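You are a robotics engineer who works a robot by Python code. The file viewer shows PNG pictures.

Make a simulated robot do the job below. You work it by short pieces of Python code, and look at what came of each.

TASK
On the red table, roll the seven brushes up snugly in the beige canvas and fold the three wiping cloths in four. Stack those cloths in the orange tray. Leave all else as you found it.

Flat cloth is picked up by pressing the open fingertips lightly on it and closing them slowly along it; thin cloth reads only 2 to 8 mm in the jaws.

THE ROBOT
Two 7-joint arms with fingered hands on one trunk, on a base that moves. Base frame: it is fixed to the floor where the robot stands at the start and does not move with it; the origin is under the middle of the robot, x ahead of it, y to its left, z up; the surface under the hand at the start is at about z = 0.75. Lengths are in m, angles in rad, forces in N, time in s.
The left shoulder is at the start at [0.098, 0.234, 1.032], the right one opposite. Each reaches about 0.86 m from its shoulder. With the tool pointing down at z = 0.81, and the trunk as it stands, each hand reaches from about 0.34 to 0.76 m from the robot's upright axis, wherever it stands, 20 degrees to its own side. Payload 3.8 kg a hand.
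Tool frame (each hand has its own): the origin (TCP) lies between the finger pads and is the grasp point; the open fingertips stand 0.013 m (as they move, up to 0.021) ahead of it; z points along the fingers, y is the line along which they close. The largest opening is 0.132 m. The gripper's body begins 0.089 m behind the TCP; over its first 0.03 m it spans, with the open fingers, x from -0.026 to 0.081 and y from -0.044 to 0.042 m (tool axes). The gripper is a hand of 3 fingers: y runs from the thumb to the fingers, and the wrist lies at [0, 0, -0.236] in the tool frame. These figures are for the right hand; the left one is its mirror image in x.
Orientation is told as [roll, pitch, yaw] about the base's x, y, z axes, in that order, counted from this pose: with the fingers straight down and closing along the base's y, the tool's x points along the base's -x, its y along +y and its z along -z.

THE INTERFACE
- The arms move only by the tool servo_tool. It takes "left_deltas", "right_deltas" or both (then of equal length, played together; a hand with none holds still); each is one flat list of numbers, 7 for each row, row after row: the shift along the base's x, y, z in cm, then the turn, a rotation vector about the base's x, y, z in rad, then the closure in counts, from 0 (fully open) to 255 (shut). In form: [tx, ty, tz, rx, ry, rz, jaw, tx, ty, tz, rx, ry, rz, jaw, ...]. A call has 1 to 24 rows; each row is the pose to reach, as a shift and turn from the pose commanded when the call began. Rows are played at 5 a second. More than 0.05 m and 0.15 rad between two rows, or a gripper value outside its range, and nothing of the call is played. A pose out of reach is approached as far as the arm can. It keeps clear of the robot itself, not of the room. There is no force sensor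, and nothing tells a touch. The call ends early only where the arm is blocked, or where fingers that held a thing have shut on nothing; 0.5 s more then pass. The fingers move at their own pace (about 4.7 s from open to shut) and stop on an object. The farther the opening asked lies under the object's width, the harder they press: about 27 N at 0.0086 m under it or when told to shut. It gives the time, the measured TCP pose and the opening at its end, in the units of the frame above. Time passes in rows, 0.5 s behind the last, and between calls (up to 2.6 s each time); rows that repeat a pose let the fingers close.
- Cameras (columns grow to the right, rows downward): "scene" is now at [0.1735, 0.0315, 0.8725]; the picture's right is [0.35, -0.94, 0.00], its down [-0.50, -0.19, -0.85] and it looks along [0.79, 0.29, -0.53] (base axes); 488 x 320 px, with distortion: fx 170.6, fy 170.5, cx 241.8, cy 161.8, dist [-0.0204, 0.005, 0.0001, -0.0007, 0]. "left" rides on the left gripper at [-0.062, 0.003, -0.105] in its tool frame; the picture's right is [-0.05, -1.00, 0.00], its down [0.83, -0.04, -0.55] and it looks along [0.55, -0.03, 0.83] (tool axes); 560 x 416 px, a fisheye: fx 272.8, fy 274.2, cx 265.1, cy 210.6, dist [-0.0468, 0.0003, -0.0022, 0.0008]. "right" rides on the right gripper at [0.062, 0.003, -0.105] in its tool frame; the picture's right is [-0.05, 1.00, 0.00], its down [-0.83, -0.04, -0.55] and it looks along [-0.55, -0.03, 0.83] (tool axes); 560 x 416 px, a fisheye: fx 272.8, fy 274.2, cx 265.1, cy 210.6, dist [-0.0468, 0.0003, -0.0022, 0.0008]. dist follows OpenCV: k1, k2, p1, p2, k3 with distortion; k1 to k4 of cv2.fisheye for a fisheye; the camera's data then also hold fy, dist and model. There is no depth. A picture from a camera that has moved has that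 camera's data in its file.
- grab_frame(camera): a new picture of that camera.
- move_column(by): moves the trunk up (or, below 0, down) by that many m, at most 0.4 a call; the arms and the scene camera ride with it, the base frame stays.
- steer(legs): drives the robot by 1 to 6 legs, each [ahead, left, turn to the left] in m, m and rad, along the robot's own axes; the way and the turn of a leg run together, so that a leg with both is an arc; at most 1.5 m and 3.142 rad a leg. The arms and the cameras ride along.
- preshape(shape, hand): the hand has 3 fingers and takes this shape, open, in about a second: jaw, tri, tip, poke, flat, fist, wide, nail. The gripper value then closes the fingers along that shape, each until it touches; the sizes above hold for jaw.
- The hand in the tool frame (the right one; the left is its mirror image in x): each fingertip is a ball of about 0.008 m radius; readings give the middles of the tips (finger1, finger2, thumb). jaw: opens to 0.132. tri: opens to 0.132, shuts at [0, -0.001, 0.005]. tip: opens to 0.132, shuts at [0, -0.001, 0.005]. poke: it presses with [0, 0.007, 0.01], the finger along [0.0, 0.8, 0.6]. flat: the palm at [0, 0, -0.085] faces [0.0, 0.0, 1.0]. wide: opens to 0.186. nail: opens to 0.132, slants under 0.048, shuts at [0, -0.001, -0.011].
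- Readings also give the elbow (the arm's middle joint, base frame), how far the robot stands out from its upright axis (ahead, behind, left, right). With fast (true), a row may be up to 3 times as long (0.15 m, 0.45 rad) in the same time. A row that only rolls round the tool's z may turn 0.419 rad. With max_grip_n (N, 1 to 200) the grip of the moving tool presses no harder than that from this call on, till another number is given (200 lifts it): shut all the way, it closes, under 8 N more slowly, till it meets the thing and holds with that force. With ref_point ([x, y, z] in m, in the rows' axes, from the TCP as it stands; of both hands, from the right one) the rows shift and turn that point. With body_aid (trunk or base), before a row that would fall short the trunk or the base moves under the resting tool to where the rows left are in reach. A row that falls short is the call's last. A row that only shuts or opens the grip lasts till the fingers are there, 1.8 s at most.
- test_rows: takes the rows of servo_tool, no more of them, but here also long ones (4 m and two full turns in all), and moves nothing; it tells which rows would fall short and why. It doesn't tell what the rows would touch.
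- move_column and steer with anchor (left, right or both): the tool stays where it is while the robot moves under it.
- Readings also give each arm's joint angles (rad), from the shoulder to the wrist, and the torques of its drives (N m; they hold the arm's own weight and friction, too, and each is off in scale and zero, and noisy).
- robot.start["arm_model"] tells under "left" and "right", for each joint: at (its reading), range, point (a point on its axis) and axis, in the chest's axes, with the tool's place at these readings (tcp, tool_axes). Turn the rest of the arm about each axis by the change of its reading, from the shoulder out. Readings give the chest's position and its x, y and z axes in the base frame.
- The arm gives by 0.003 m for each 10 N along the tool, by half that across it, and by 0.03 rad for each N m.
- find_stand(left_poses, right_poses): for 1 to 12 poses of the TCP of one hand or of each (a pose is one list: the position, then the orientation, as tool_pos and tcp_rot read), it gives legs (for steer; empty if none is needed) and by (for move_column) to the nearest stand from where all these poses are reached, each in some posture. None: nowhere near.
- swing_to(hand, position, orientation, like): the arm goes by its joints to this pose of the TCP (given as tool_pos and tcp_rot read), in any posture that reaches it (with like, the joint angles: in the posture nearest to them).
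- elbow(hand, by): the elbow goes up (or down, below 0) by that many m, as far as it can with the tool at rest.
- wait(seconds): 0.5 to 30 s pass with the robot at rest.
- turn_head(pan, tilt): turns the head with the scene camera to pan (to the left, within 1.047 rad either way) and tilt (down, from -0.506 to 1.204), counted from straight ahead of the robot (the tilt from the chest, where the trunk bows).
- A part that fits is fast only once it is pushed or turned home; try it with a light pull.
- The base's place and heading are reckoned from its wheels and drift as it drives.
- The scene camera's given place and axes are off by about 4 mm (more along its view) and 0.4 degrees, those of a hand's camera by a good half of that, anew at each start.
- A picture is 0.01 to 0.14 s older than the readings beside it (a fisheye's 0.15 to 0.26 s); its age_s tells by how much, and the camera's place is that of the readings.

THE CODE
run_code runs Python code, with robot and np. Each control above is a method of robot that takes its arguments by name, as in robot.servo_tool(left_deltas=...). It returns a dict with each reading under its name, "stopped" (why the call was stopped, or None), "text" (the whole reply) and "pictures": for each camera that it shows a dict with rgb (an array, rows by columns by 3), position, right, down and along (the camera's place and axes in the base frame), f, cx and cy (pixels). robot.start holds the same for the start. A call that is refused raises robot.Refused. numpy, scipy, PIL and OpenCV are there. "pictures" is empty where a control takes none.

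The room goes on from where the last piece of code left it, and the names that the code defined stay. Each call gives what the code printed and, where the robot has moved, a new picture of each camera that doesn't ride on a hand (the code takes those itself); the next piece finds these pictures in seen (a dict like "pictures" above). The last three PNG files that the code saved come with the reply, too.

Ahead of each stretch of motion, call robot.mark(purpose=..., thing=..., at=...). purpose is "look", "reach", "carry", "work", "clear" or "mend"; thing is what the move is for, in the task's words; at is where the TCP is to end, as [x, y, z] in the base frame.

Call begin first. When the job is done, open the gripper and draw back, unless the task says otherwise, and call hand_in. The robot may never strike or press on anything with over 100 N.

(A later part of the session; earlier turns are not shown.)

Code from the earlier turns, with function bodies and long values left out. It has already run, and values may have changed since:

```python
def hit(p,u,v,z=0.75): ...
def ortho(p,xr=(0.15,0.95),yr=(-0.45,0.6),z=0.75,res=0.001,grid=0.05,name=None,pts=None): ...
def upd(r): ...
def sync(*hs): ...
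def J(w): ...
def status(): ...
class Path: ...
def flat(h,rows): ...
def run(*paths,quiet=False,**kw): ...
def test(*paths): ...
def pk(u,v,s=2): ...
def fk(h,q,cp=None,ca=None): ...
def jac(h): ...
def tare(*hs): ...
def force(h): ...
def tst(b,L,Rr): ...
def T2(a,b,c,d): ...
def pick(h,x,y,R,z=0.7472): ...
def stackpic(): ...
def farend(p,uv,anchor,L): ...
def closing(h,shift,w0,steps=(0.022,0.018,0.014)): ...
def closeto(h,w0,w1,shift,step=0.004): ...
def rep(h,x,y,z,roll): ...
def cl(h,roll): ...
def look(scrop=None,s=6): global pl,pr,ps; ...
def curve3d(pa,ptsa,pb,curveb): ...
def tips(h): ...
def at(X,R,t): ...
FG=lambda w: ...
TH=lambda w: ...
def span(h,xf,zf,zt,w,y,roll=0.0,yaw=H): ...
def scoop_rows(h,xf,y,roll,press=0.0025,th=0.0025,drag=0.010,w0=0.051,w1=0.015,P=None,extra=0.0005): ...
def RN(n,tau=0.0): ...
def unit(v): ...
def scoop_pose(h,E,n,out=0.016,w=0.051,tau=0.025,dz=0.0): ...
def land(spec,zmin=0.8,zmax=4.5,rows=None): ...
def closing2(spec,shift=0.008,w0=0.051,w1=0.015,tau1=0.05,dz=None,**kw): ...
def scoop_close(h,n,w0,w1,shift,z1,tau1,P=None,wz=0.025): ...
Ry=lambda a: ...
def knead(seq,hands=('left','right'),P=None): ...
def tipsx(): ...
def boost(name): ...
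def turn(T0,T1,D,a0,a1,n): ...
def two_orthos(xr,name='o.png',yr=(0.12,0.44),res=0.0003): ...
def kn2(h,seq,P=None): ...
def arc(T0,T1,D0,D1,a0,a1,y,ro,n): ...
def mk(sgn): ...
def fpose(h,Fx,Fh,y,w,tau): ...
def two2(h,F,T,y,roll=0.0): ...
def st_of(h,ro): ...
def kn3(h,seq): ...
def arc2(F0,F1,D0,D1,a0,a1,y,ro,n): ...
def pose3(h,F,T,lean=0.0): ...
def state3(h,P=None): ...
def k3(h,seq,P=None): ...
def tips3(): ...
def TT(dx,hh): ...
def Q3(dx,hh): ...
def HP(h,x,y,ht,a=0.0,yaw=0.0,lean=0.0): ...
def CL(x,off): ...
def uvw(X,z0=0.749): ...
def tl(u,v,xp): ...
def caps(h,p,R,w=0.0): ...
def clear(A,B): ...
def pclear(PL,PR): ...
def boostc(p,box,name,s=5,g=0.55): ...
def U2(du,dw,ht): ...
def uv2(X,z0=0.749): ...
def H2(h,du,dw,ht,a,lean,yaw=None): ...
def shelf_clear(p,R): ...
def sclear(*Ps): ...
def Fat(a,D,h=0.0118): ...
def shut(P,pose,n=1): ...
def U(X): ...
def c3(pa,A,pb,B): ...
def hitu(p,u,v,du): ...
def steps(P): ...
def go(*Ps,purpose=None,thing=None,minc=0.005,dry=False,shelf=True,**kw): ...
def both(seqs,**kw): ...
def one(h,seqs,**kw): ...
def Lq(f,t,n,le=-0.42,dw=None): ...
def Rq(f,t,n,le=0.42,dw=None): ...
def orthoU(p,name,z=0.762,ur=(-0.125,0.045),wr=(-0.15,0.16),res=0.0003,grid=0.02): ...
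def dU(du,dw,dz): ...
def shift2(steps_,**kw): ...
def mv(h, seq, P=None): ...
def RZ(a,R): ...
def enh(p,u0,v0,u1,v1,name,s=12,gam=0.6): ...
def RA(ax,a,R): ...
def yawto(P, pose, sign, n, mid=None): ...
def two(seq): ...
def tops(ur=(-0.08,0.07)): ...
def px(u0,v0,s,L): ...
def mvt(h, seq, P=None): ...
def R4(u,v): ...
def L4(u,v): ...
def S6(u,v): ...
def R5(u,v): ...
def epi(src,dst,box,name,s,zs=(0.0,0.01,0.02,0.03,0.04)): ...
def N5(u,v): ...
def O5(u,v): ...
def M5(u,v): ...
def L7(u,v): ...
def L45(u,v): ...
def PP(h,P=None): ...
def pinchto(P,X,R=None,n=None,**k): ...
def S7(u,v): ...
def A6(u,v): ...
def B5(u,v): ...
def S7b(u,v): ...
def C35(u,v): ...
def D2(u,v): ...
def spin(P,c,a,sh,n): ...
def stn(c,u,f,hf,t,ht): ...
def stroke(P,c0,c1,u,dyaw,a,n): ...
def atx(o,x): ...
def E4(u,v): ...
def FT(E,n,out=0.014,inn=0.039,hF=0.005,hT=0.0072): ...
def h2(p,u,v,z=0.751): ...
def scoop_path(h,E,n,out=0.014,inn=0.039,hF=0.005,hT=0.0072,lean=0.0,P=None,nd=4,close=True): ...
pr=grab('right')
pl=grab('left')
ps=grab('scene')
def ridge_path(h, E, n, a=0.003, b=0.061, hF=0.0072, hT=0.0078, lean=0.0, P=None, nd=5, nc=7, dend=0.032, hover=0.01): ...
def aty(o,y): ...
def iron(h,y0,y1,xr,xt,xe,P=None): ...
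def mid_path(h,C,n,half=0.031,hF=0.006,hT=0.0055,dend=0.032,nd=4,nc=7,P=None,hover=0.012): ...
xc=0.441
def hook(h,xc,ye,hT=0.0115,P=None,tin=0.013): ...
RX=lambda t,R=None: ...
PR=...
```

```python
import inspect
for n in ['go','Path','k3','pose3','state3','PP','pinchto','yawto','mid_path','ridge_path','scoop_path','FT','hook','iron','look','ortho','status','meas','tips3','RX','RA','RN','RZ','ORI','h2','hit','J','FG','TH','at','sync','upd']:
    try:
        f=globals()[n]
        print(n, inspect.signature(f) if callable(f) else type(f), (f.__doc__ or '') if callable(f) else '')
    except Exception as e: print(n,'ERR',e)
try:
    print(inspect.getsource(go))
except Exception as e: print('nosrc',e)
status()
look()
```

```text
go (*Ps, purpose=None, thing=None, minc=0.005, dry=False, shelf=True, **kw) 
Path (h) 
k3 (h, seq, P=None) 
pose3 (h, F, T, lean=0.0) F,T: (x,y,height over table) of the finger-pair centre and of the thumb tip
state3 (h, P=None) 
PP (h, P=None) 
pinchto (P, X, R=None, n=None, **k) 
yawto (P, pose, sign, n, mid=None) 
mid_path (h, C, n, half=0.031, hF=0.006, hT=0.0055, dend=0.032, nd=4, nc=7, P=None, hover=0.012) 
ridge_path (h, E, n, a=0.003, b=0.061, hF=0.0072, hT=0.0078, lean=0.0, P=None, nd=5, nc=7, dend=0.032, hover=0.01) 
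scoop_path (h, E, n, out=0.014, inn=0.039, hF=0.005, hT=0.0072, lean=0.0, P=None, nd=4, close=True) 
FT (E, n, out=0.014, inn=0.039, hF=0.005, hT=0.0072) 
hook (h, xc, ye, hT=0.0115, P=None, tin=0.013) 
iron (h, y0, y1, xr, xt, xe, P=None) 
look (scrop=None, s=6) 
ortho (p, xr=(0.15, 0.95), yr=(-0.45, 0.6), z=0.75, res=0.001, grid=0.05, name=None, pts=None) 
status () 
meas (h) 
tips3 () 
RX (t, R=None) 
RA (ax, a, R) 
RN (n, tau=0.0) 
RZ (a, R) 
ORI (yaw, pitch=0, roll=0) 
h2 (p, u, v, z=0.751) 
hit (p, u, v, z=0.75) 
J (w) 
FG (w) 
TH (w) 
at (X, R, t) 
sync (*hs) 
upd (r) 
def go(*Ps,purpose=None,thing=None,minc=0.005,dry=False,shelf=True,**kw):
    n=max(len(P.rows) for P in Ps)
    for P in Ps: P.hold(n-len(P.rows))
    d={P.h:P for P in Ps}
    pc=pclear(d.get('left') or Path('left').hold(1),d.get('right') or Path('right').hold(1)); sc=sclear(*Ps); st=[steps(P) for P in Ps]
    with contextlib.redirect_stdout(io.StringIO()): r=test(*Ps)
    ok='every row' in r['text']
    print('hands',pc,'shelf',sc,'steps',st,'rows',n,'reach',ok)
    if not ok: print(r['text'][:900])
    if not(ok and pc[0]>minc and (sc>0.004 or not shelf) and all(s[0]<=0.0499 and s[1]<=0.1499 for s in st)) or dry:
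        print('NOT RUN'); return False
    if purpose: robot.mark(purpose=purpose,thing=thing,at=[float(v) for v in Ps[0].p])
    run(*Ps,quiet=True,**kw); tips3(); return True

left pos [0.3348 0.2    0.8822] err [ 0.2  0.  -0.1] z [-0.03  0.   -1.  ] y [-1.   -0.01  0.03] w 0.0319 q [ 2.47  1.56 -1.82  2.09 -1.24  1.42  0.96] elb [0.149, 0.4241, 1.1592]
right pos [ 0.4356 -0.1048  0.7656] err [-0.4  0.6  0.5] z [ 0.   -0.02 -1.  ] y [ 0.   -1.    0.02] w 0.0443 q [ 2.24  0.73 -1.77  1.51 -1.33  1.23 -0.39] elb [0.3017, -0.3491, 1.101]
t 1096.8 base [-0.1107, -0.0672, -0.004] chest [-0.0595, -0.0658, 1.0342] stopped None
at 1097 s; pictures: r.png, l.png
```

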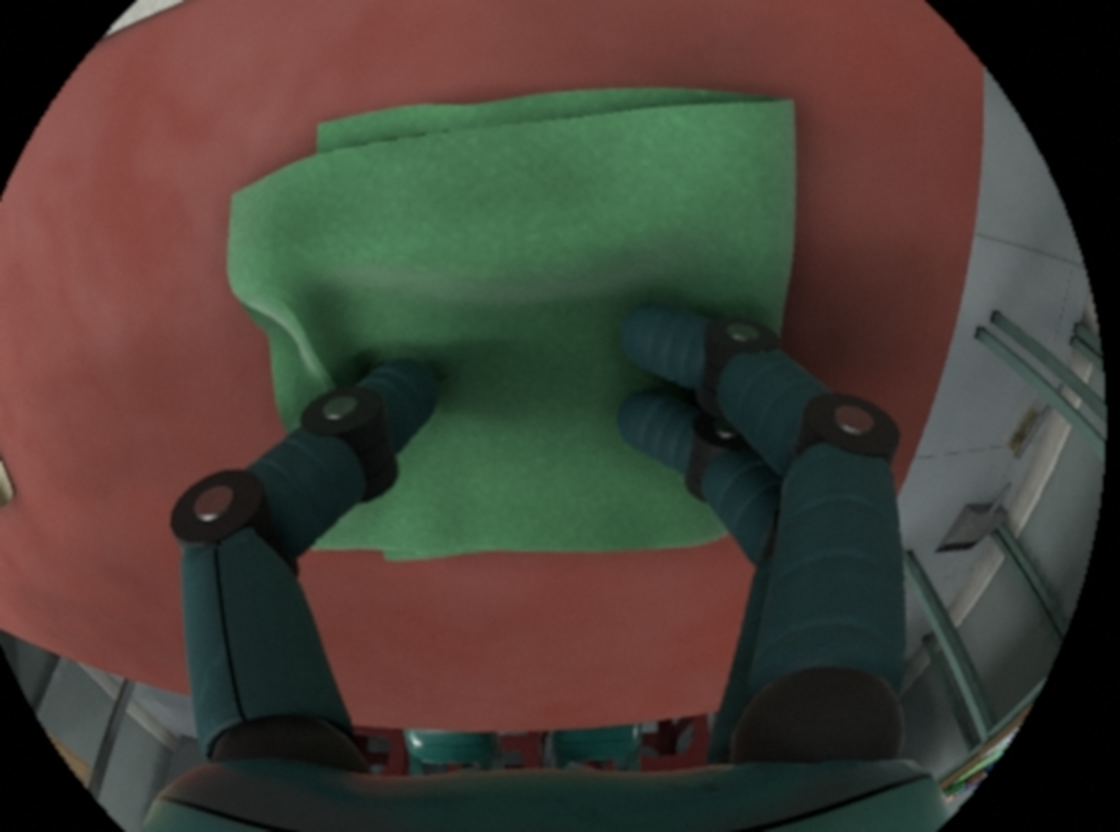

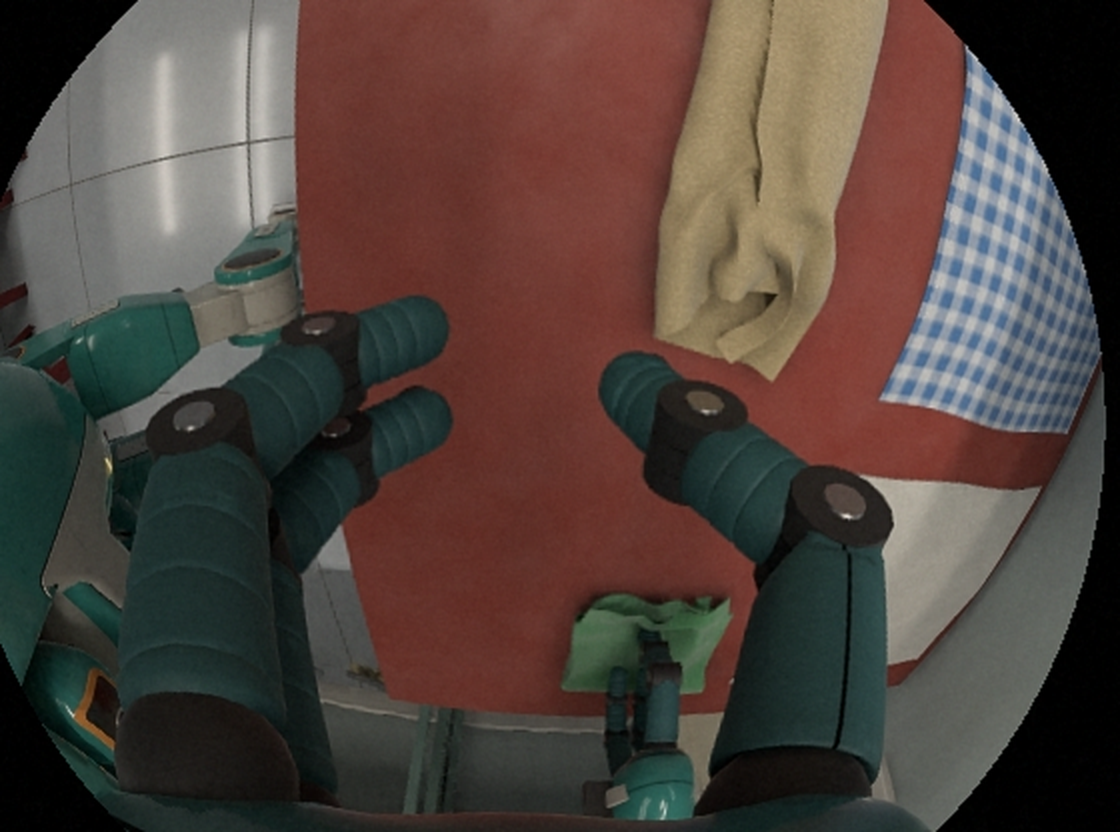

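```python
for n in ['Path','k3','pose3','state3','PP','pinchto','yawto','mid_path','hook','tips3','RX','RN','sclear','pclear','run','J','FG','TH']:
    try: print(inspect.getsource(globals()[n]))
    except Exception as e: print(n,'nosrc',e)
from PIL import Image
Image.fromarray(ps['rgb']).resize((1464,960),Image.LANCZOS).save('a.png')
```

```text
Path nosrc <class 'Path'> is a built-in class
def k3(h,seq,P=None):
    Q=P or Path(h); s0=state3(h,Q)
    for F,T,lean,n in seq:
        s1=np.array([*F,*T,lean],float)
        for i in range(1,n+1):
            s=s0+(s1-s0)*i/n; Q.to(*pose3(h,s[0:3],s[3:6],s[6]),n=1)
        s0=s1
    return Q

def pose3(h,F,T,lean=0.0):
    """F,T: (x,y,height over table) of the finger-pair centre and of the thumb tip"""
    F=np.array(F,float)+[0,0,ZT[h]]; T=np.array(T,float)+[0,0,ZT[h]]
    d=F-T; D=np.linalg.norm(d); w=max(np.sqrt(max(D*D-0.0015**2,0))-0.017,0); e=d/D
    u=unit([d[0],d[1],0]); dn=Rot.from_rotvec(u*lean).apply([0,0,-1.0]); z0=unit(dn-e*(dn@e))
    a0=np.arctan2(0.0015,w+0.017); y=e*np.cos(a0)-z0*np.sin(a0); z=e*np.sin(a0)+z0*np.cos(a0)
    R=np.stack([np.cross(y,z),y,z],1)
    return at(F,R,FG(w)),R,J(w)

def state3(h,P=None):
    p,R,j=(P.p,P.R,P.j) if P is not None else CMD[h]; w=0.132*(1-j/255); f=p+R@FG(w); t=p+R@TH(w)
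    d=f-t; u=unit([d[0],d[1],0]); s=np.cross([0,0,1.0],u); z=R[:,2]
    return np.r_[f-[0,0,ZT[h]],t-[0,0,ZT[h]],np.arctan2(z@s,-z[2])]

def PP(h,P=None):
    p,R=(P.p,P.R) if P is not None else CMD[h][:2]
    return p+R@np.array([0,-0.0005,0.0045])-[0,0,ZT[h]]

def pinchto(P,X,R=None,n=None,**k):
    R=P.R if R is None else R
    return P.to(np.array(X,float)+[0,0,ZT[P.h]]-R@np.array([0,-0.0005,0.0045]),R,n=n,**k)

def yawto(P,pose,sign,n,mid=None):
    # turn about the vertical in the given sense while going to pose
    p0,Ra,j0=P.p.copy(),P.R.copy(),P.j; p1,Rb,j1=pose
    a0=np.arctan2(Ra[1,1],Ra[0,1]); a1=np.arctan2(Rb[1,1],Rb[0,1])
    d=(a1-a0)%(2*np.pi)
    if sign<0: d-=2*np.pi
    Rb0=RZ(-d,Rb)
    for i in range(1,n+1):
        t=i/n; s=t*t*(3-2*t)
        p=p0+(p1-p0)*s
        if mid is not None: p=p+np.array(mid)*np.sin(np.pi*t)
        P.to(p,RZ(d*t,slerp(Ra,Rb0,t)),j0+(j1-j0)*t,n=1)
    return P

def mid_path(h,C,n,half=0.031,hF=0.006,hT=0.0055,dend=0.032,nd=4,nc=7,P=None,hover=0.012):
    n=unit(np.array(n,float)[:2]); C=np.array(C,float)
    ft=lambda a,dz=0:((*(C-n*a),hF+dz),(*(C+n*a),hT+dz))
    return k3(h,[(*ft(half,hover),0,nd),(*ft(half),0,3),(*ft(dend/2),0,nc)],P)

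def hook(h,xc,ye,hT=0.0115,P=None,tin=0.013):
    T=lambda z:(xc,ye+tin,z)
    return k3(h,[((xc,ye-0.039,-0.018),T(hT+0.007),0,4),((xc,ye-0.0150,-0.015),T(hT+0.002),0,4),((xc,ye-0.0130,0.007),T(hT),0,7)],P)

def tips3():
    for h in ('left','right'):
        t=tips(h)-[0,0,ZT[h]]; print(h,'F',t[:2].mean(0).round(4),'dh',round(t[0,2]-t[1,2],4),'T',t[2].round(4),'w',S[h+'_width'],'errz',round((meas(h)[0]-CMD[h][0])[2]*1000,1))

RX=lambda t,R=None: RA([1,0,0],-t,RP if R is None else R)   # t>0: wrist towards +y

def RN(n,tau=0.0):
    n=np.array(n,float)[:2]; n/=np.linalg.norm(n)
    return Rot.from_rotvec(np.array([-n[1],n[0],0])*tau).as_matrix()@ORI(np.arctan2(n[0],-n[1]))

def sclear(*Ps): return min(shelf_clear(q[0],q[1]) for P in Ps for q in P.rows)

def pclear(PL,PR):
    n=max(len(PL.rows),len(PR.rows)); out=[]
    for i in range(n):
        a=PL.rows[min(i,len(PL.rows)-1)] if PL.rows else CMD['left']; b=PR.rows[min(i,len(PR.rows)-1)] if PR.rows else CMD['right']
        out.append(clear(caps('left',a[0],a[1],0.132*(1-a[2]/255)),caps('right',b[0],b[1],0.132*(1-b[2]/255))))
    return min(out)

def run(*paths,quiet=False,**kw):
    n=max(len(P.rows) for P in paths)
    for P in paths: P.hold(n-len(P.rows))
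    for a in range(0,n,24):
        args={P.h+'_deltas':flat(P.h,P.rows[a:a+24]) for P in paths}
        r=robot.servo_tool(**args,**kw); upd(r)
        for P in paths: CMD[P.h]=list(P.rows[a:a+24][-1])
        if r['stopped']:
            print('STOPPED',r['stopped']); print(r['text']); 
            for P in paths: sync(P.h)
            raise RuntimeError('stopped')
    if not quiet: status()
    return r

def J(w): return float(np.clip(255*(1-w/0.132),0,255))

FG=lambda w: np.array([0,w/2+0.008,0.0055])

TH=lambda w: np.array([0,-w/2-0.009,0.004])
at 1097 s; pictures: a.png
```

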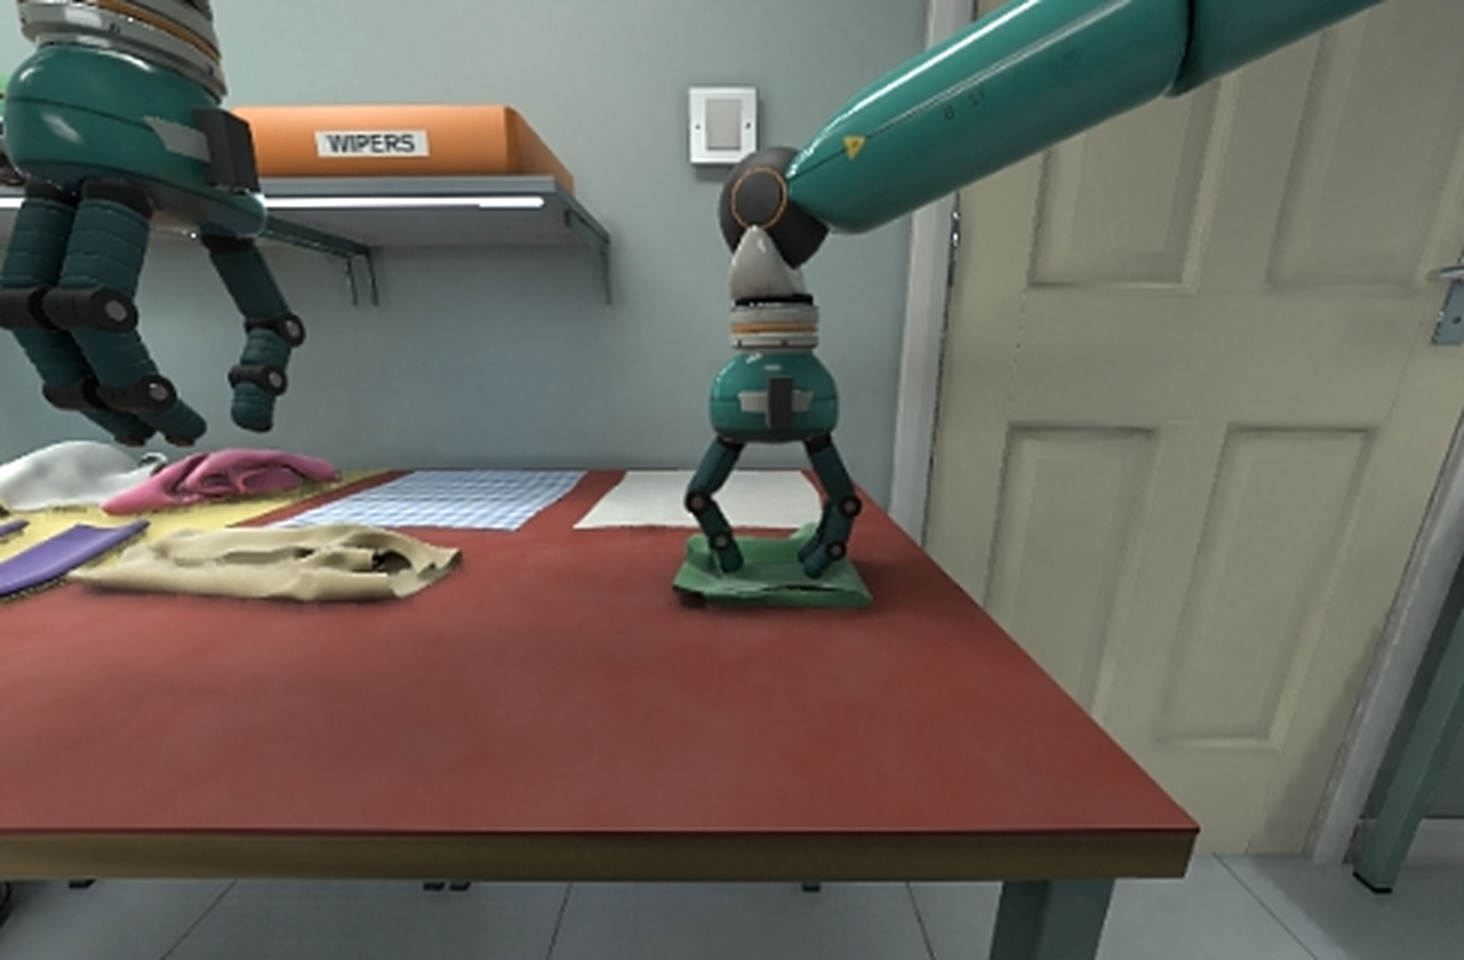

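```python
P=k3('right',[((0.38,-0.175,0.0098),(0.38,-0.115,0.0098),0,7),((0.305,-0.215,0.0098),(0.305,-0.155,0.0098),0,9)])
go(P,purpose='carry',thing='folded green cloth')
look()
```

```text
hands (0.2282, 12, 10) shelf 0.2038 steps [array([0.01, 0.  ])] rows 16 reach True
left F [0.3095 0.2001 0.13  ] dh -0.0007 T [0.3599 0.2002 0.1304] w 0.0319 errz 0.0
right F [ 0.3053 -0.2145  0.011 ] dh -0.0011 T [ 0.306  -0.1548  0.0106] w 0.0428 errz 1.0
at 1100 s; pictures: scene, r.png, l.png
```

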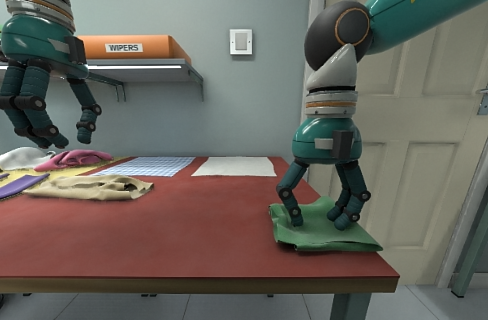

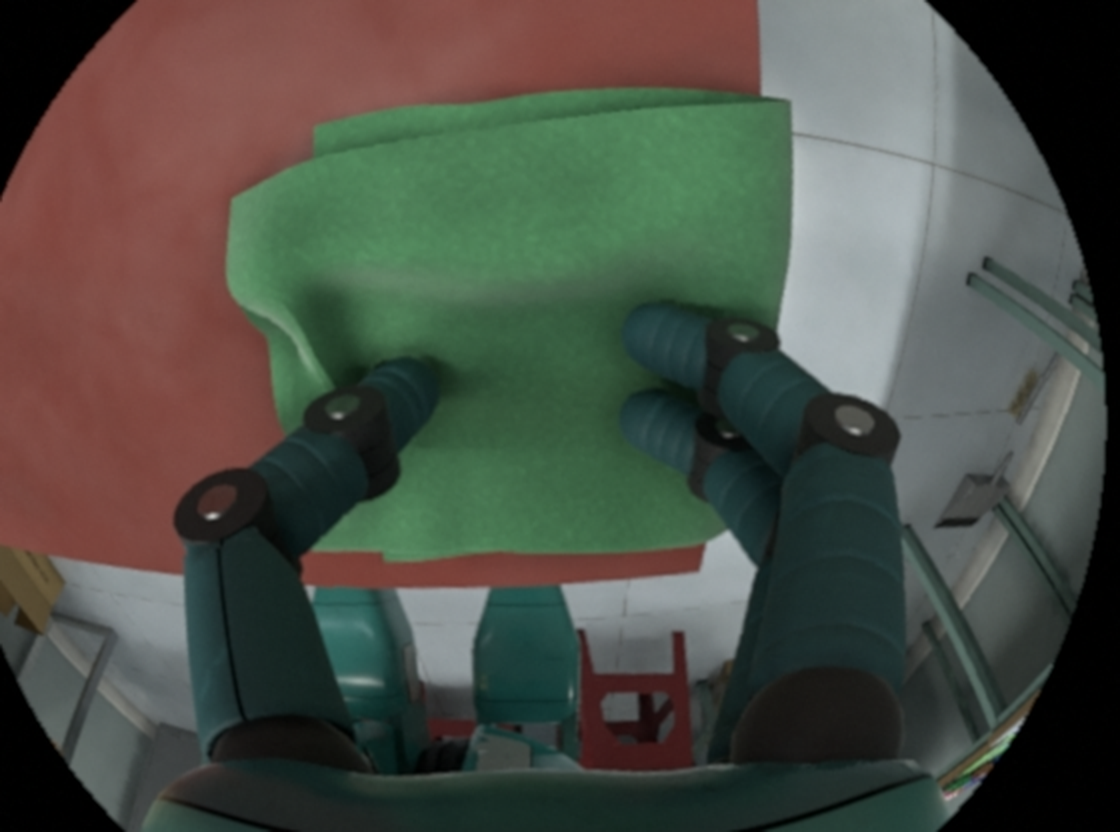

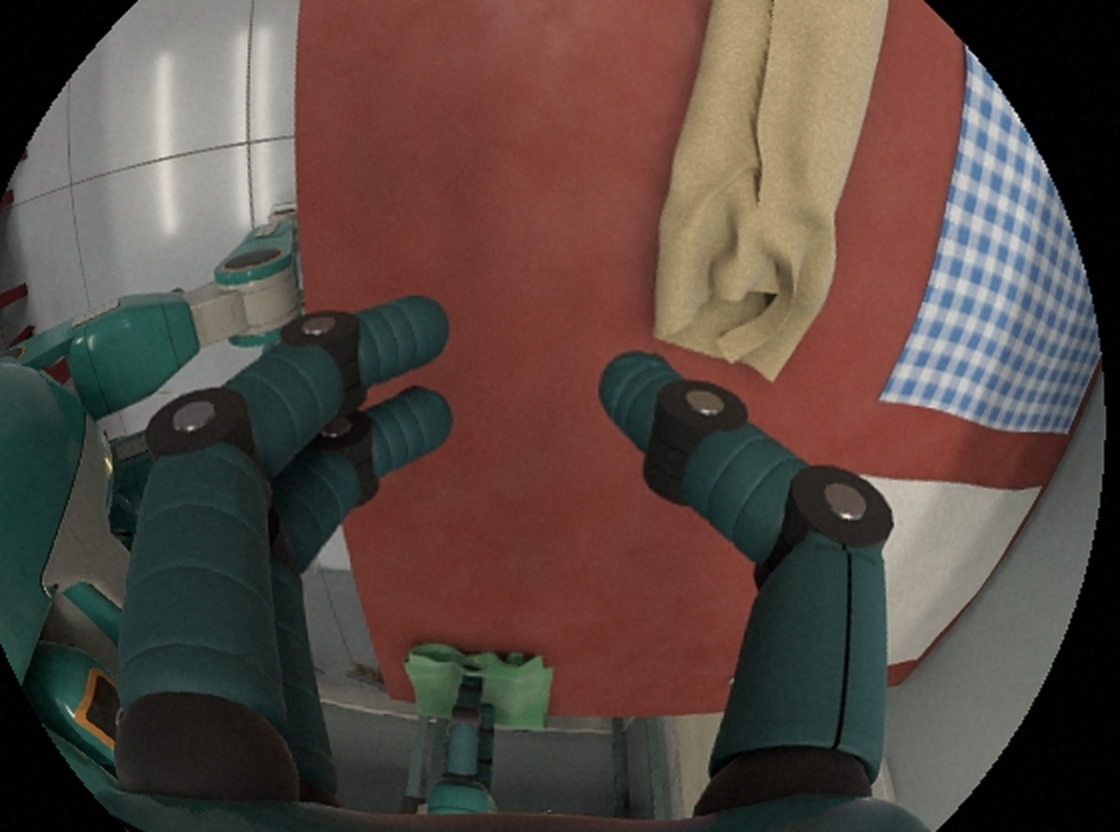

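```python
P=k3('right',[((0.302,-0.230,0.0098),(0.302,-0.170,0.0098),0,3)])
go(P,purpose='carry',thing='folded green cloth')
P=k3('right',[((0.302,-0.230,0.03),(0.302,-0.170,0.03),0,3),((0.36,-0.19,0.10),(0.36,-0.11,0.10),0,5),((0.47,-0.107,0.12),(0.47,0.003,0.12),0,7)])
go(P,purpose='reach',thing='white cloth')
robot.mark(purpose='reach',thing='white cloth',at=[0.52,-0.05,0.87])
r=robot.steer(legs=[[0.05,0,0]]); upd(r); sync(); status(); tips3()
look()
```

```text
hands (0.2943, 12, 10) shelf 0.3452 steps [array([0.005, 0.   ])] rows 3 reach True
left F [0.3095 0.2    0.1301] dh -0.0007 T [0.3599 0.2001 0.1305] w 0.0319 errz 0.1
right F [ 0.3013 -0.2291  0.0108] dh -0.0011 T [ 0.302  -0.1694  0.0104] w 0.043 errz 0.8
hands (0.1833, 7, 7) shelf 0.1305 steps [array([0.021, 0.002])] rows 15 reach True
left F [0.3095 0.1998 0.1301] dh -0.0007 T [0.3599 0.1999 0.1305] w 0.0319 errz 0.1
right F [ 0.4697 -0.1062  0.1197] dh 0.0011 T [0.4692 0.0022 0.1197] w 0.0922 errz -0.2
left pos [0.3849 0.1999 0.8826] err [0. 0. 0.] z [-0.03  0.   -1.  ] y [-1.   -0.    0.03] w 0.0319 q [ 2.47  1.56 -1.82  2.09 -1.24  1.43  0.96] elb [0.1989, 0.424, 1.159]
right pos [ 0.5197 -0.0523  0.8754] err [0. 0. 0.] z [-0.   -0.01 -1.  ] y [ 0.   -1.    0.01] w 0.0922 q [ 2.38  0.58 -1.68  1.18 -1.16  1.45 -0.53] elb [0.3469, -0.2911, 1.1398]
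t 1106.4 base [-0.0586, -0.0661, -0.004] chest [-0.0091, -0.0657, 1.0344] stopped None
left F [0.3596 0.2    0.1303] dh -0.0007 T [0.41   0.2001 0.1307] w 0.0319 errz 0.0
right F [ 0.5202 -0.1062  0.12  ] dh 0.0011 T [0.5197 0.0021 0.12  ] w 0.0922 errz 0.0
at 1106 s; pictures: scene, r.png, l.png
```

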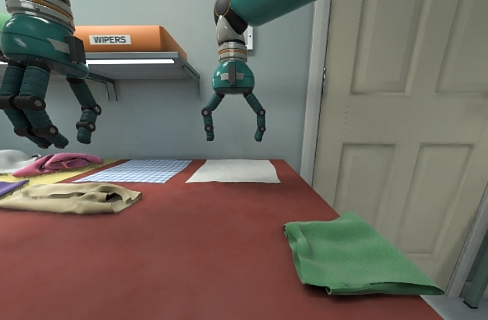

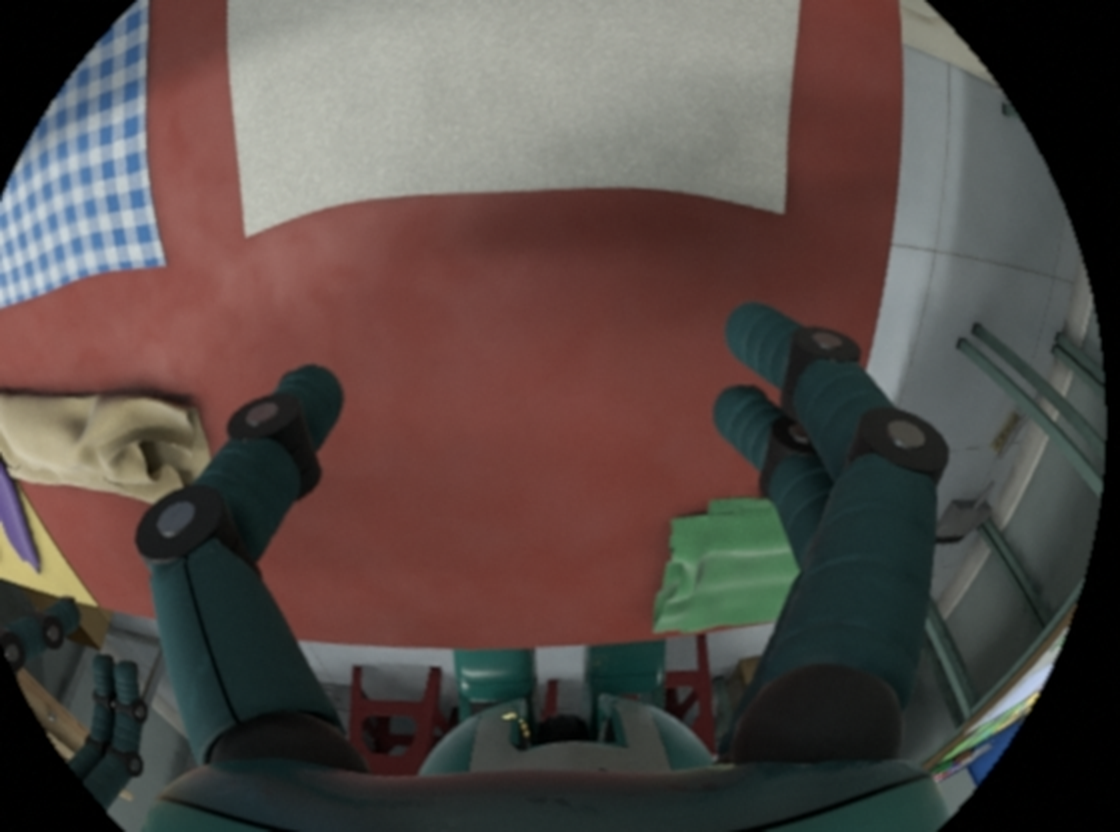

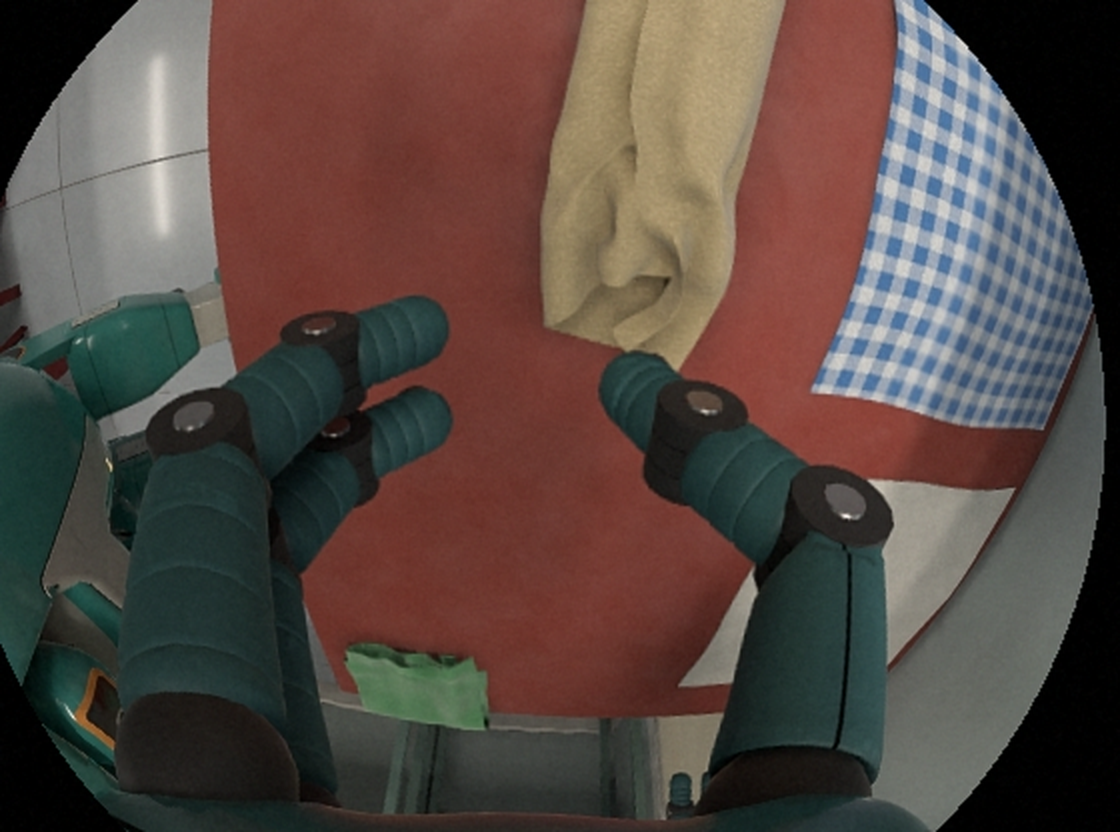

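```python
for n,uv in dict(NL=(246,237),NR=(784,213),mid=(520,190),Ls=(228,10),Rs=(799,10),blueNR=(165,266),edge1=(902,100),edge2=(885,290)).items(): print(n,h2(pr,*uv).round(4))
for n,uv in dict(wNL=(862,478),wFL=(1015,488),bNR=(812,392),bFR=(1045,429),wNR=(678,687)).items(): print('L',n,h2(pl,*uv).round(4))
ortho(ps,xr=(0.45,0.85),yr=(-0.3,0.45),z=0.747,res=0.0007,name='a.png')
```

```text
NL [0.54   0.0775 0.751 ]
NR [ 0.5358 -0.173   0.751 ]
mid [ 0.5443 -0.0521  0.751 ]
Ls [0.6553 0.0725 0.751 ]
Rs [ 0.6375 -0.1797  0.751 ]
blueNR [0.5353 0.1322 0.751 ]
edge1 [ 0.6049 -0.2415  0.751 ]
edge2 [ 0.5001 -0.2432  0.751 ]
L wNL [0.6028 0.0775 0.751 ]
L wFL [0.7998 0.0689 0.751 ]
L bNR [0.5389 0.1359 0.751 ]
L bFR [0.8001 0.1293 0.751 ]
L wNR [ 0.5374 -0.1759  0.751 ]
at 1106 s; pictures: a.png
```

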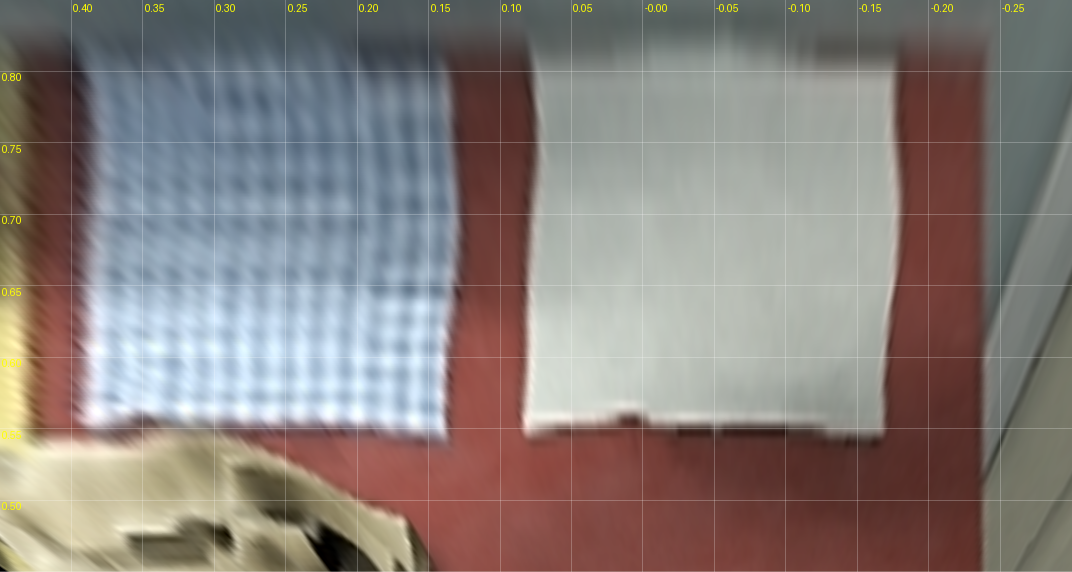

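```python
P=k3('right',[((0.566,-0.108,0.025),(0.566,0.012,0.025),0,6),((0.566,-0.108,0.0062),(0.566,0.012,0.0062),0,4)])
ok=go(P,purpose='reach',thing='white cloth')
if ok:
    P=k3('right',[((0.526,-0.118,0.0062),(0.526,0.002,0.0062),0,5)])
    go(P,purpose='carry',thing='white cloth')
look()
```

```text
hands (0.1865, 7, 7) shelf 0.0873 steps [array([0.018, 0.001])] rows 10 reach True
left F [0.36   0.2    0.1301] dh -0.0007 T [0.4104 0.2001 0.1305] w 0.0319 errz -0.2
right F [ 0.5666 -0.1072  0.008 ] dh -0.0002 T [0.5668 0.0113 0.0084] w 0.1035 errz 2.0
hands (0.2034, 12, 10) shelf 0.0971 steps [array([0.008, 0.   ])] rows 5 reach True
left F [0.3601 0.2002 0.1301] dh -0.0007 T [0.4105 0.2003 0.1305] w 0.0319 errz -0.2
right F [ 0.5274 -0.118   0.0077] dh 0.0024 T [0.5271 0.0025 0.0076] w 0.1024 errz 1.4
at 1110 s; pictures: scene, r.png, l.png
```

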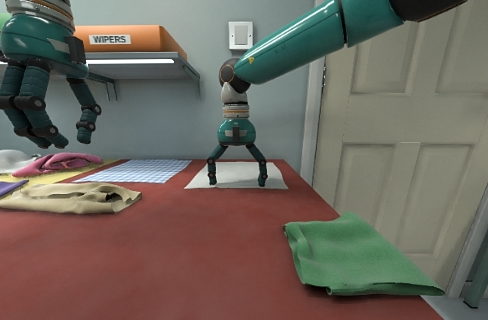

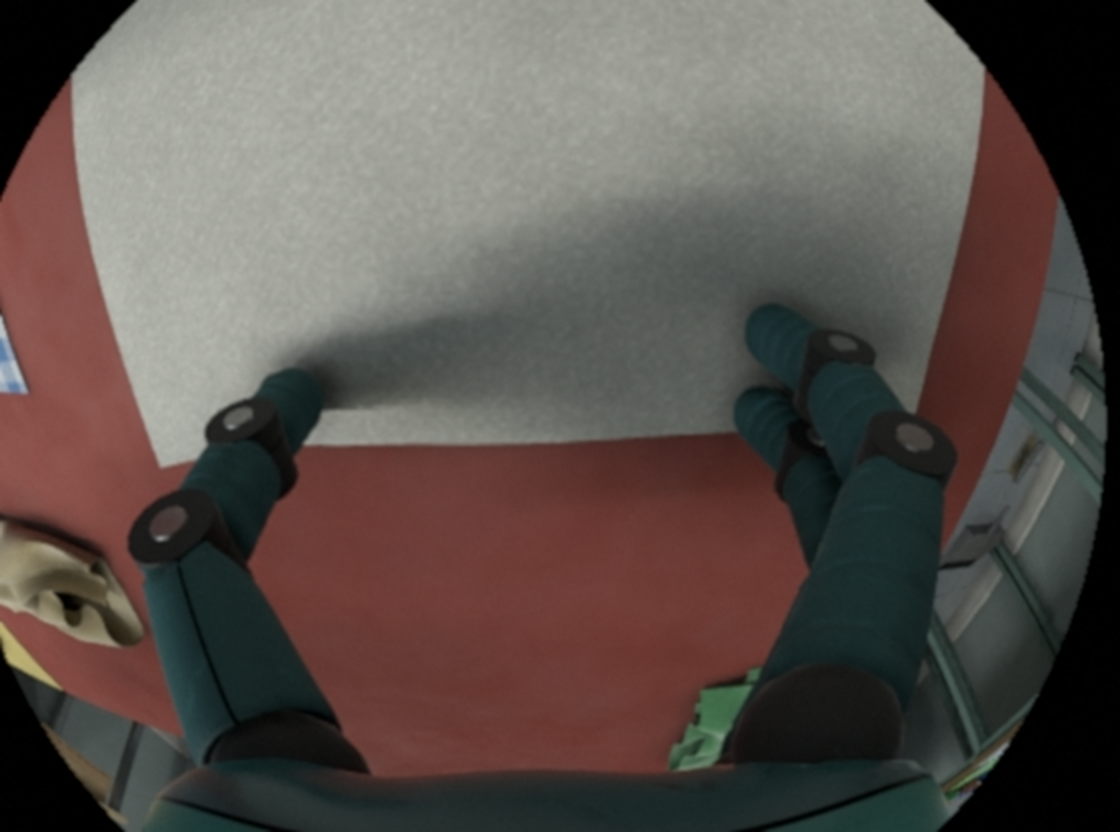

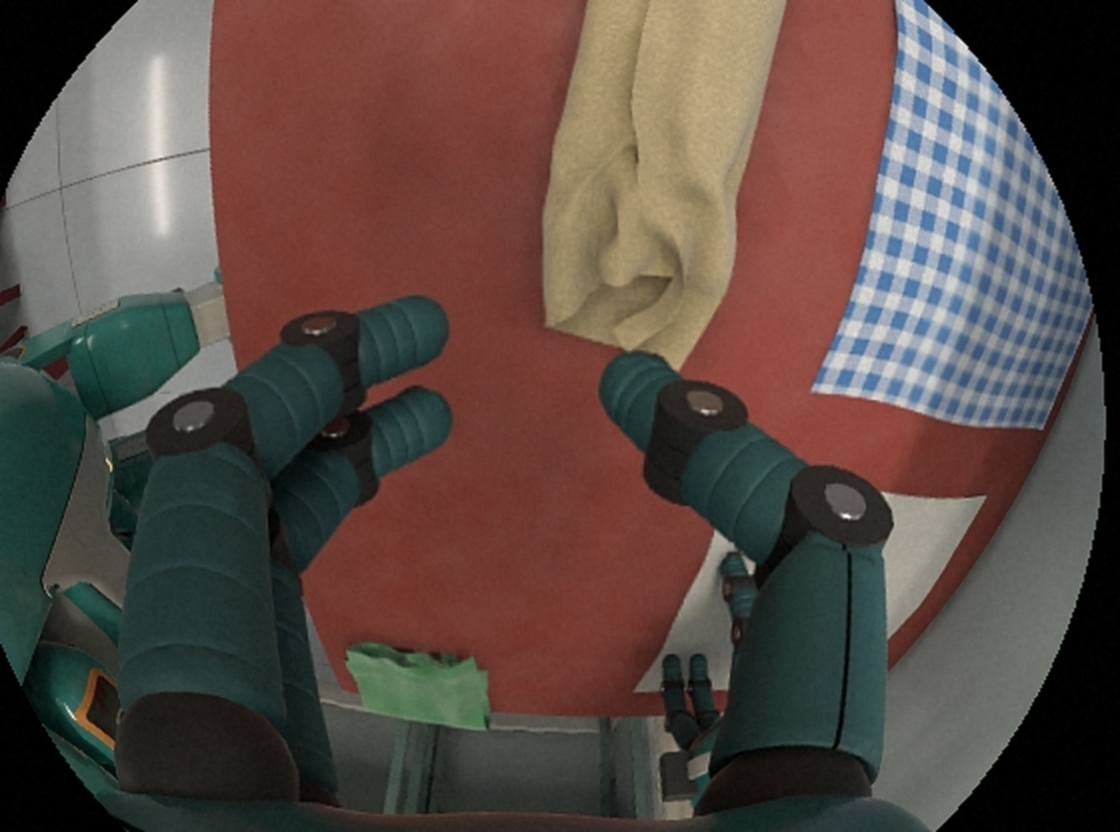

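```python
P=k3('right',[((0.441,-0.158,0.0062),(0.441,-0.038,0.0062),0,10)])
go(P,purpose='carry',thing='white cloth')
Pr=k3('right',[((0.441,-0.158,0.03),(0.441,-0.038,0.03),0,3)])
yawto(Pr,pose3('right',(0.545-0.031,-0.188,0.09),(0.545+0.031,-0.188,0.09)),-1,13)
Pl=Path('left').hold(4)
k3('left',[((0.514,-0.007,0.09),(0.576,-0.007,0.09),0,12)],Pl)
go(Pr,Pl,purpose='reach',thing='white cloth')
look()
```

```text
hands (0.2014, 12, 10) shelf 0.1199 steps [array([0.009, 0.   ])] rows 10 reach True
left F [0.3603 0.2001 0.1301] dh -0.0007 T [0.4107 0.2002 0.1305] w 0.0319 errz -0.2
right F [ 0.4419 -0.1574  0.0084] dh -0.0018 T [ 0.4431 -0.0379  0.0082] w 0.1039 errz 1.7
hands (0.069, 12, 12) shelf 0.0389 steps [array([0.017, 0.121]), array([0.022, 0.001])] rows 16 reach True
left F [ 0.5142 -0.0069  0.0892] dh 0.0001 T [ 0.5756 -0.0069  0.0894] w 0.0428 errz -0.3
right F [ 0.5152 -0.1876  0.0906] dh -0.0008 T [ 0.578  -0.1883  0.0901] w 0.0448 errz -0.2
at 1116 s; pictures: scene, r.png, l.png
```

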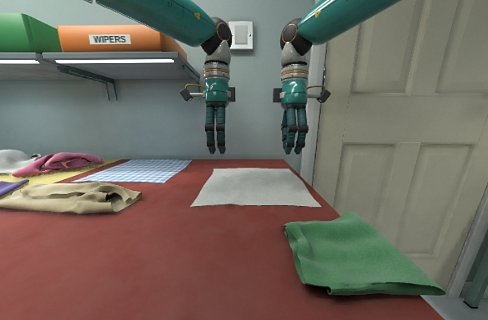

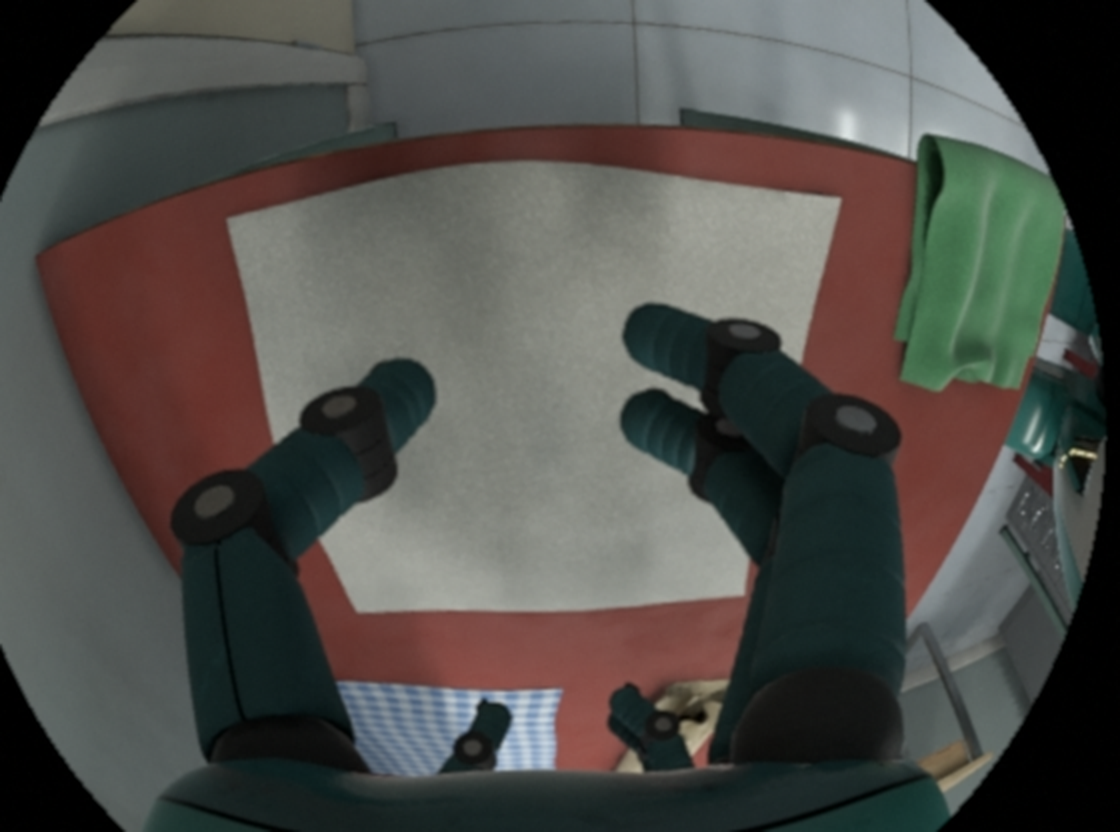

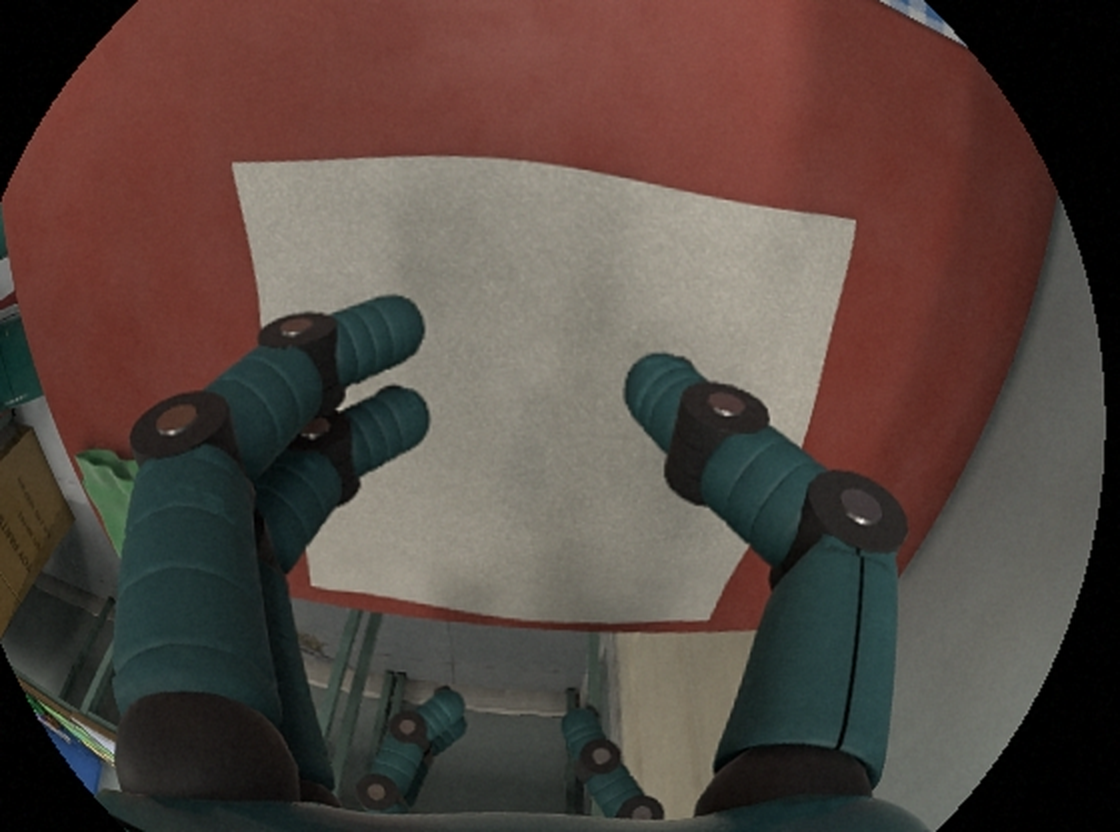

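```python
status(); tips3()
WR={n:h2(pr,*uv) for n,uv in dict(FR=(227,218),NR=(841,198),NL=(745,595),FL=(357,612),mR=(530,160),farmid=(262,385),nearmid=(806,350)).items()}
WL={n:h2(pl,*uv) for n,uv in dict(NL=(232,162),FL=(856,221),FR=(710,620),NR=(311,586),mL=(540,163),nearmid=(260,305),farmid=(812,410)).items()}
for n in WR: print('R',n,WR[n].round(4))
for n in WL: print('L',n,WL[n].round(4))
print('table edge',h2(pr,560,125).round(4),h2(pr,300,162).round(4))
```

```text
left pos [ 0.5447 -0.0068  0.842 ] err [ 0.1  0.2 -0.3] z [-0.03 -0.   -1.  ] y [-1.   -0.    0.03] w 0.0428 q [ 2.32  0.73 -1.74  1.22 -1.17  1.39  0.91] elb [0.349, 0.209, 1.1252]
right pos [ 0.5456 -0.1878  0.8451] err [ 1.   0.2 -0.2] z [-0.02  0.   -1.  ] y [-1.    0.    0.02] w 0.0448 q [ 2.39  0.87 -1.89  1.32 -1.09  1.31  0.82] elb [0.3329, -0.3818, 1.149]
t 1116.4 base [-0.0584, -0.0661, -0.004] chest [-0.0084, -0.0657, 1.0341] stopped None
left F [ 0.5142 -0.0069  0.0892] dh 0.0001 T [ 0.5756 -0.0069  0.0894] w 0.0428 errz -0.3
right F [ 0.5152 -0.1876  0.0906] dh -0.0008 T [ 0.578  -0.1883  0.0901] w 0.0448 errz -0.2
R FR [ 0.6655 -0.2251  0.751 ]
R NR [ 0.4129 -0.2195  0.751 ]
R NL [0.4165 0.0264 0.751 ]
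R FL [0.6663 0.0197 0.751 ]
R mR [ 0.5418 -0.2295  0.751 ]
R farmid [ 0.6695 -0.1462  0.751 ]
R nearmid [ 0.4205 -0.1477  0.751 ]
L NL [0.4208 0.0395 0.751 ]
L FL [0.6718 0.0312 0.751 ]
L FR [ 0.6681 -0.2183  0.751 ]
L NR [ 0.415 -0.208  0.751]
L mL [0.5431 0.0335 0.751 ]
L nearmid [ 0.4274 -0.024   0.751 ]
L farmid [ 0.6761 -0.0593  0.751 ]
table edge [ 0.5304 -0.2423  0.751 ] [ 0.6282 -0.2407  0.751 ]
at 1116 s; pictures: none, as the robot has not moved
```

```python
Pr=mid_path('right',(0.5415,-0.193),(1,0),nd=6)
Pl=mid_path('left',(0.549,-0.002),(1,0),nd=6)
go(Pr,Pl,purpose='reach',thing='white cloth midline',max_grip_n=15)
look()
```

```text
hands (0.0707, 12, 12) shelf 0.0477 steps [array([0.012, 0.007]), array([0.012, 0.007])] rows 16 reach True
left F [ 0.5399 -0.0014  0.0093] dh -0.0007 T [ 0.5555 -0.0013  0.0101] w 0.0128 errz 0.1
right F [ 0.5337 -0.1934  0.0089] dh -0.0011 T [ 0.549  -0.1931  0.0101] w 0.0112 errz 0.4
at 1121 s; pictures: scene, r.png, l.png
```

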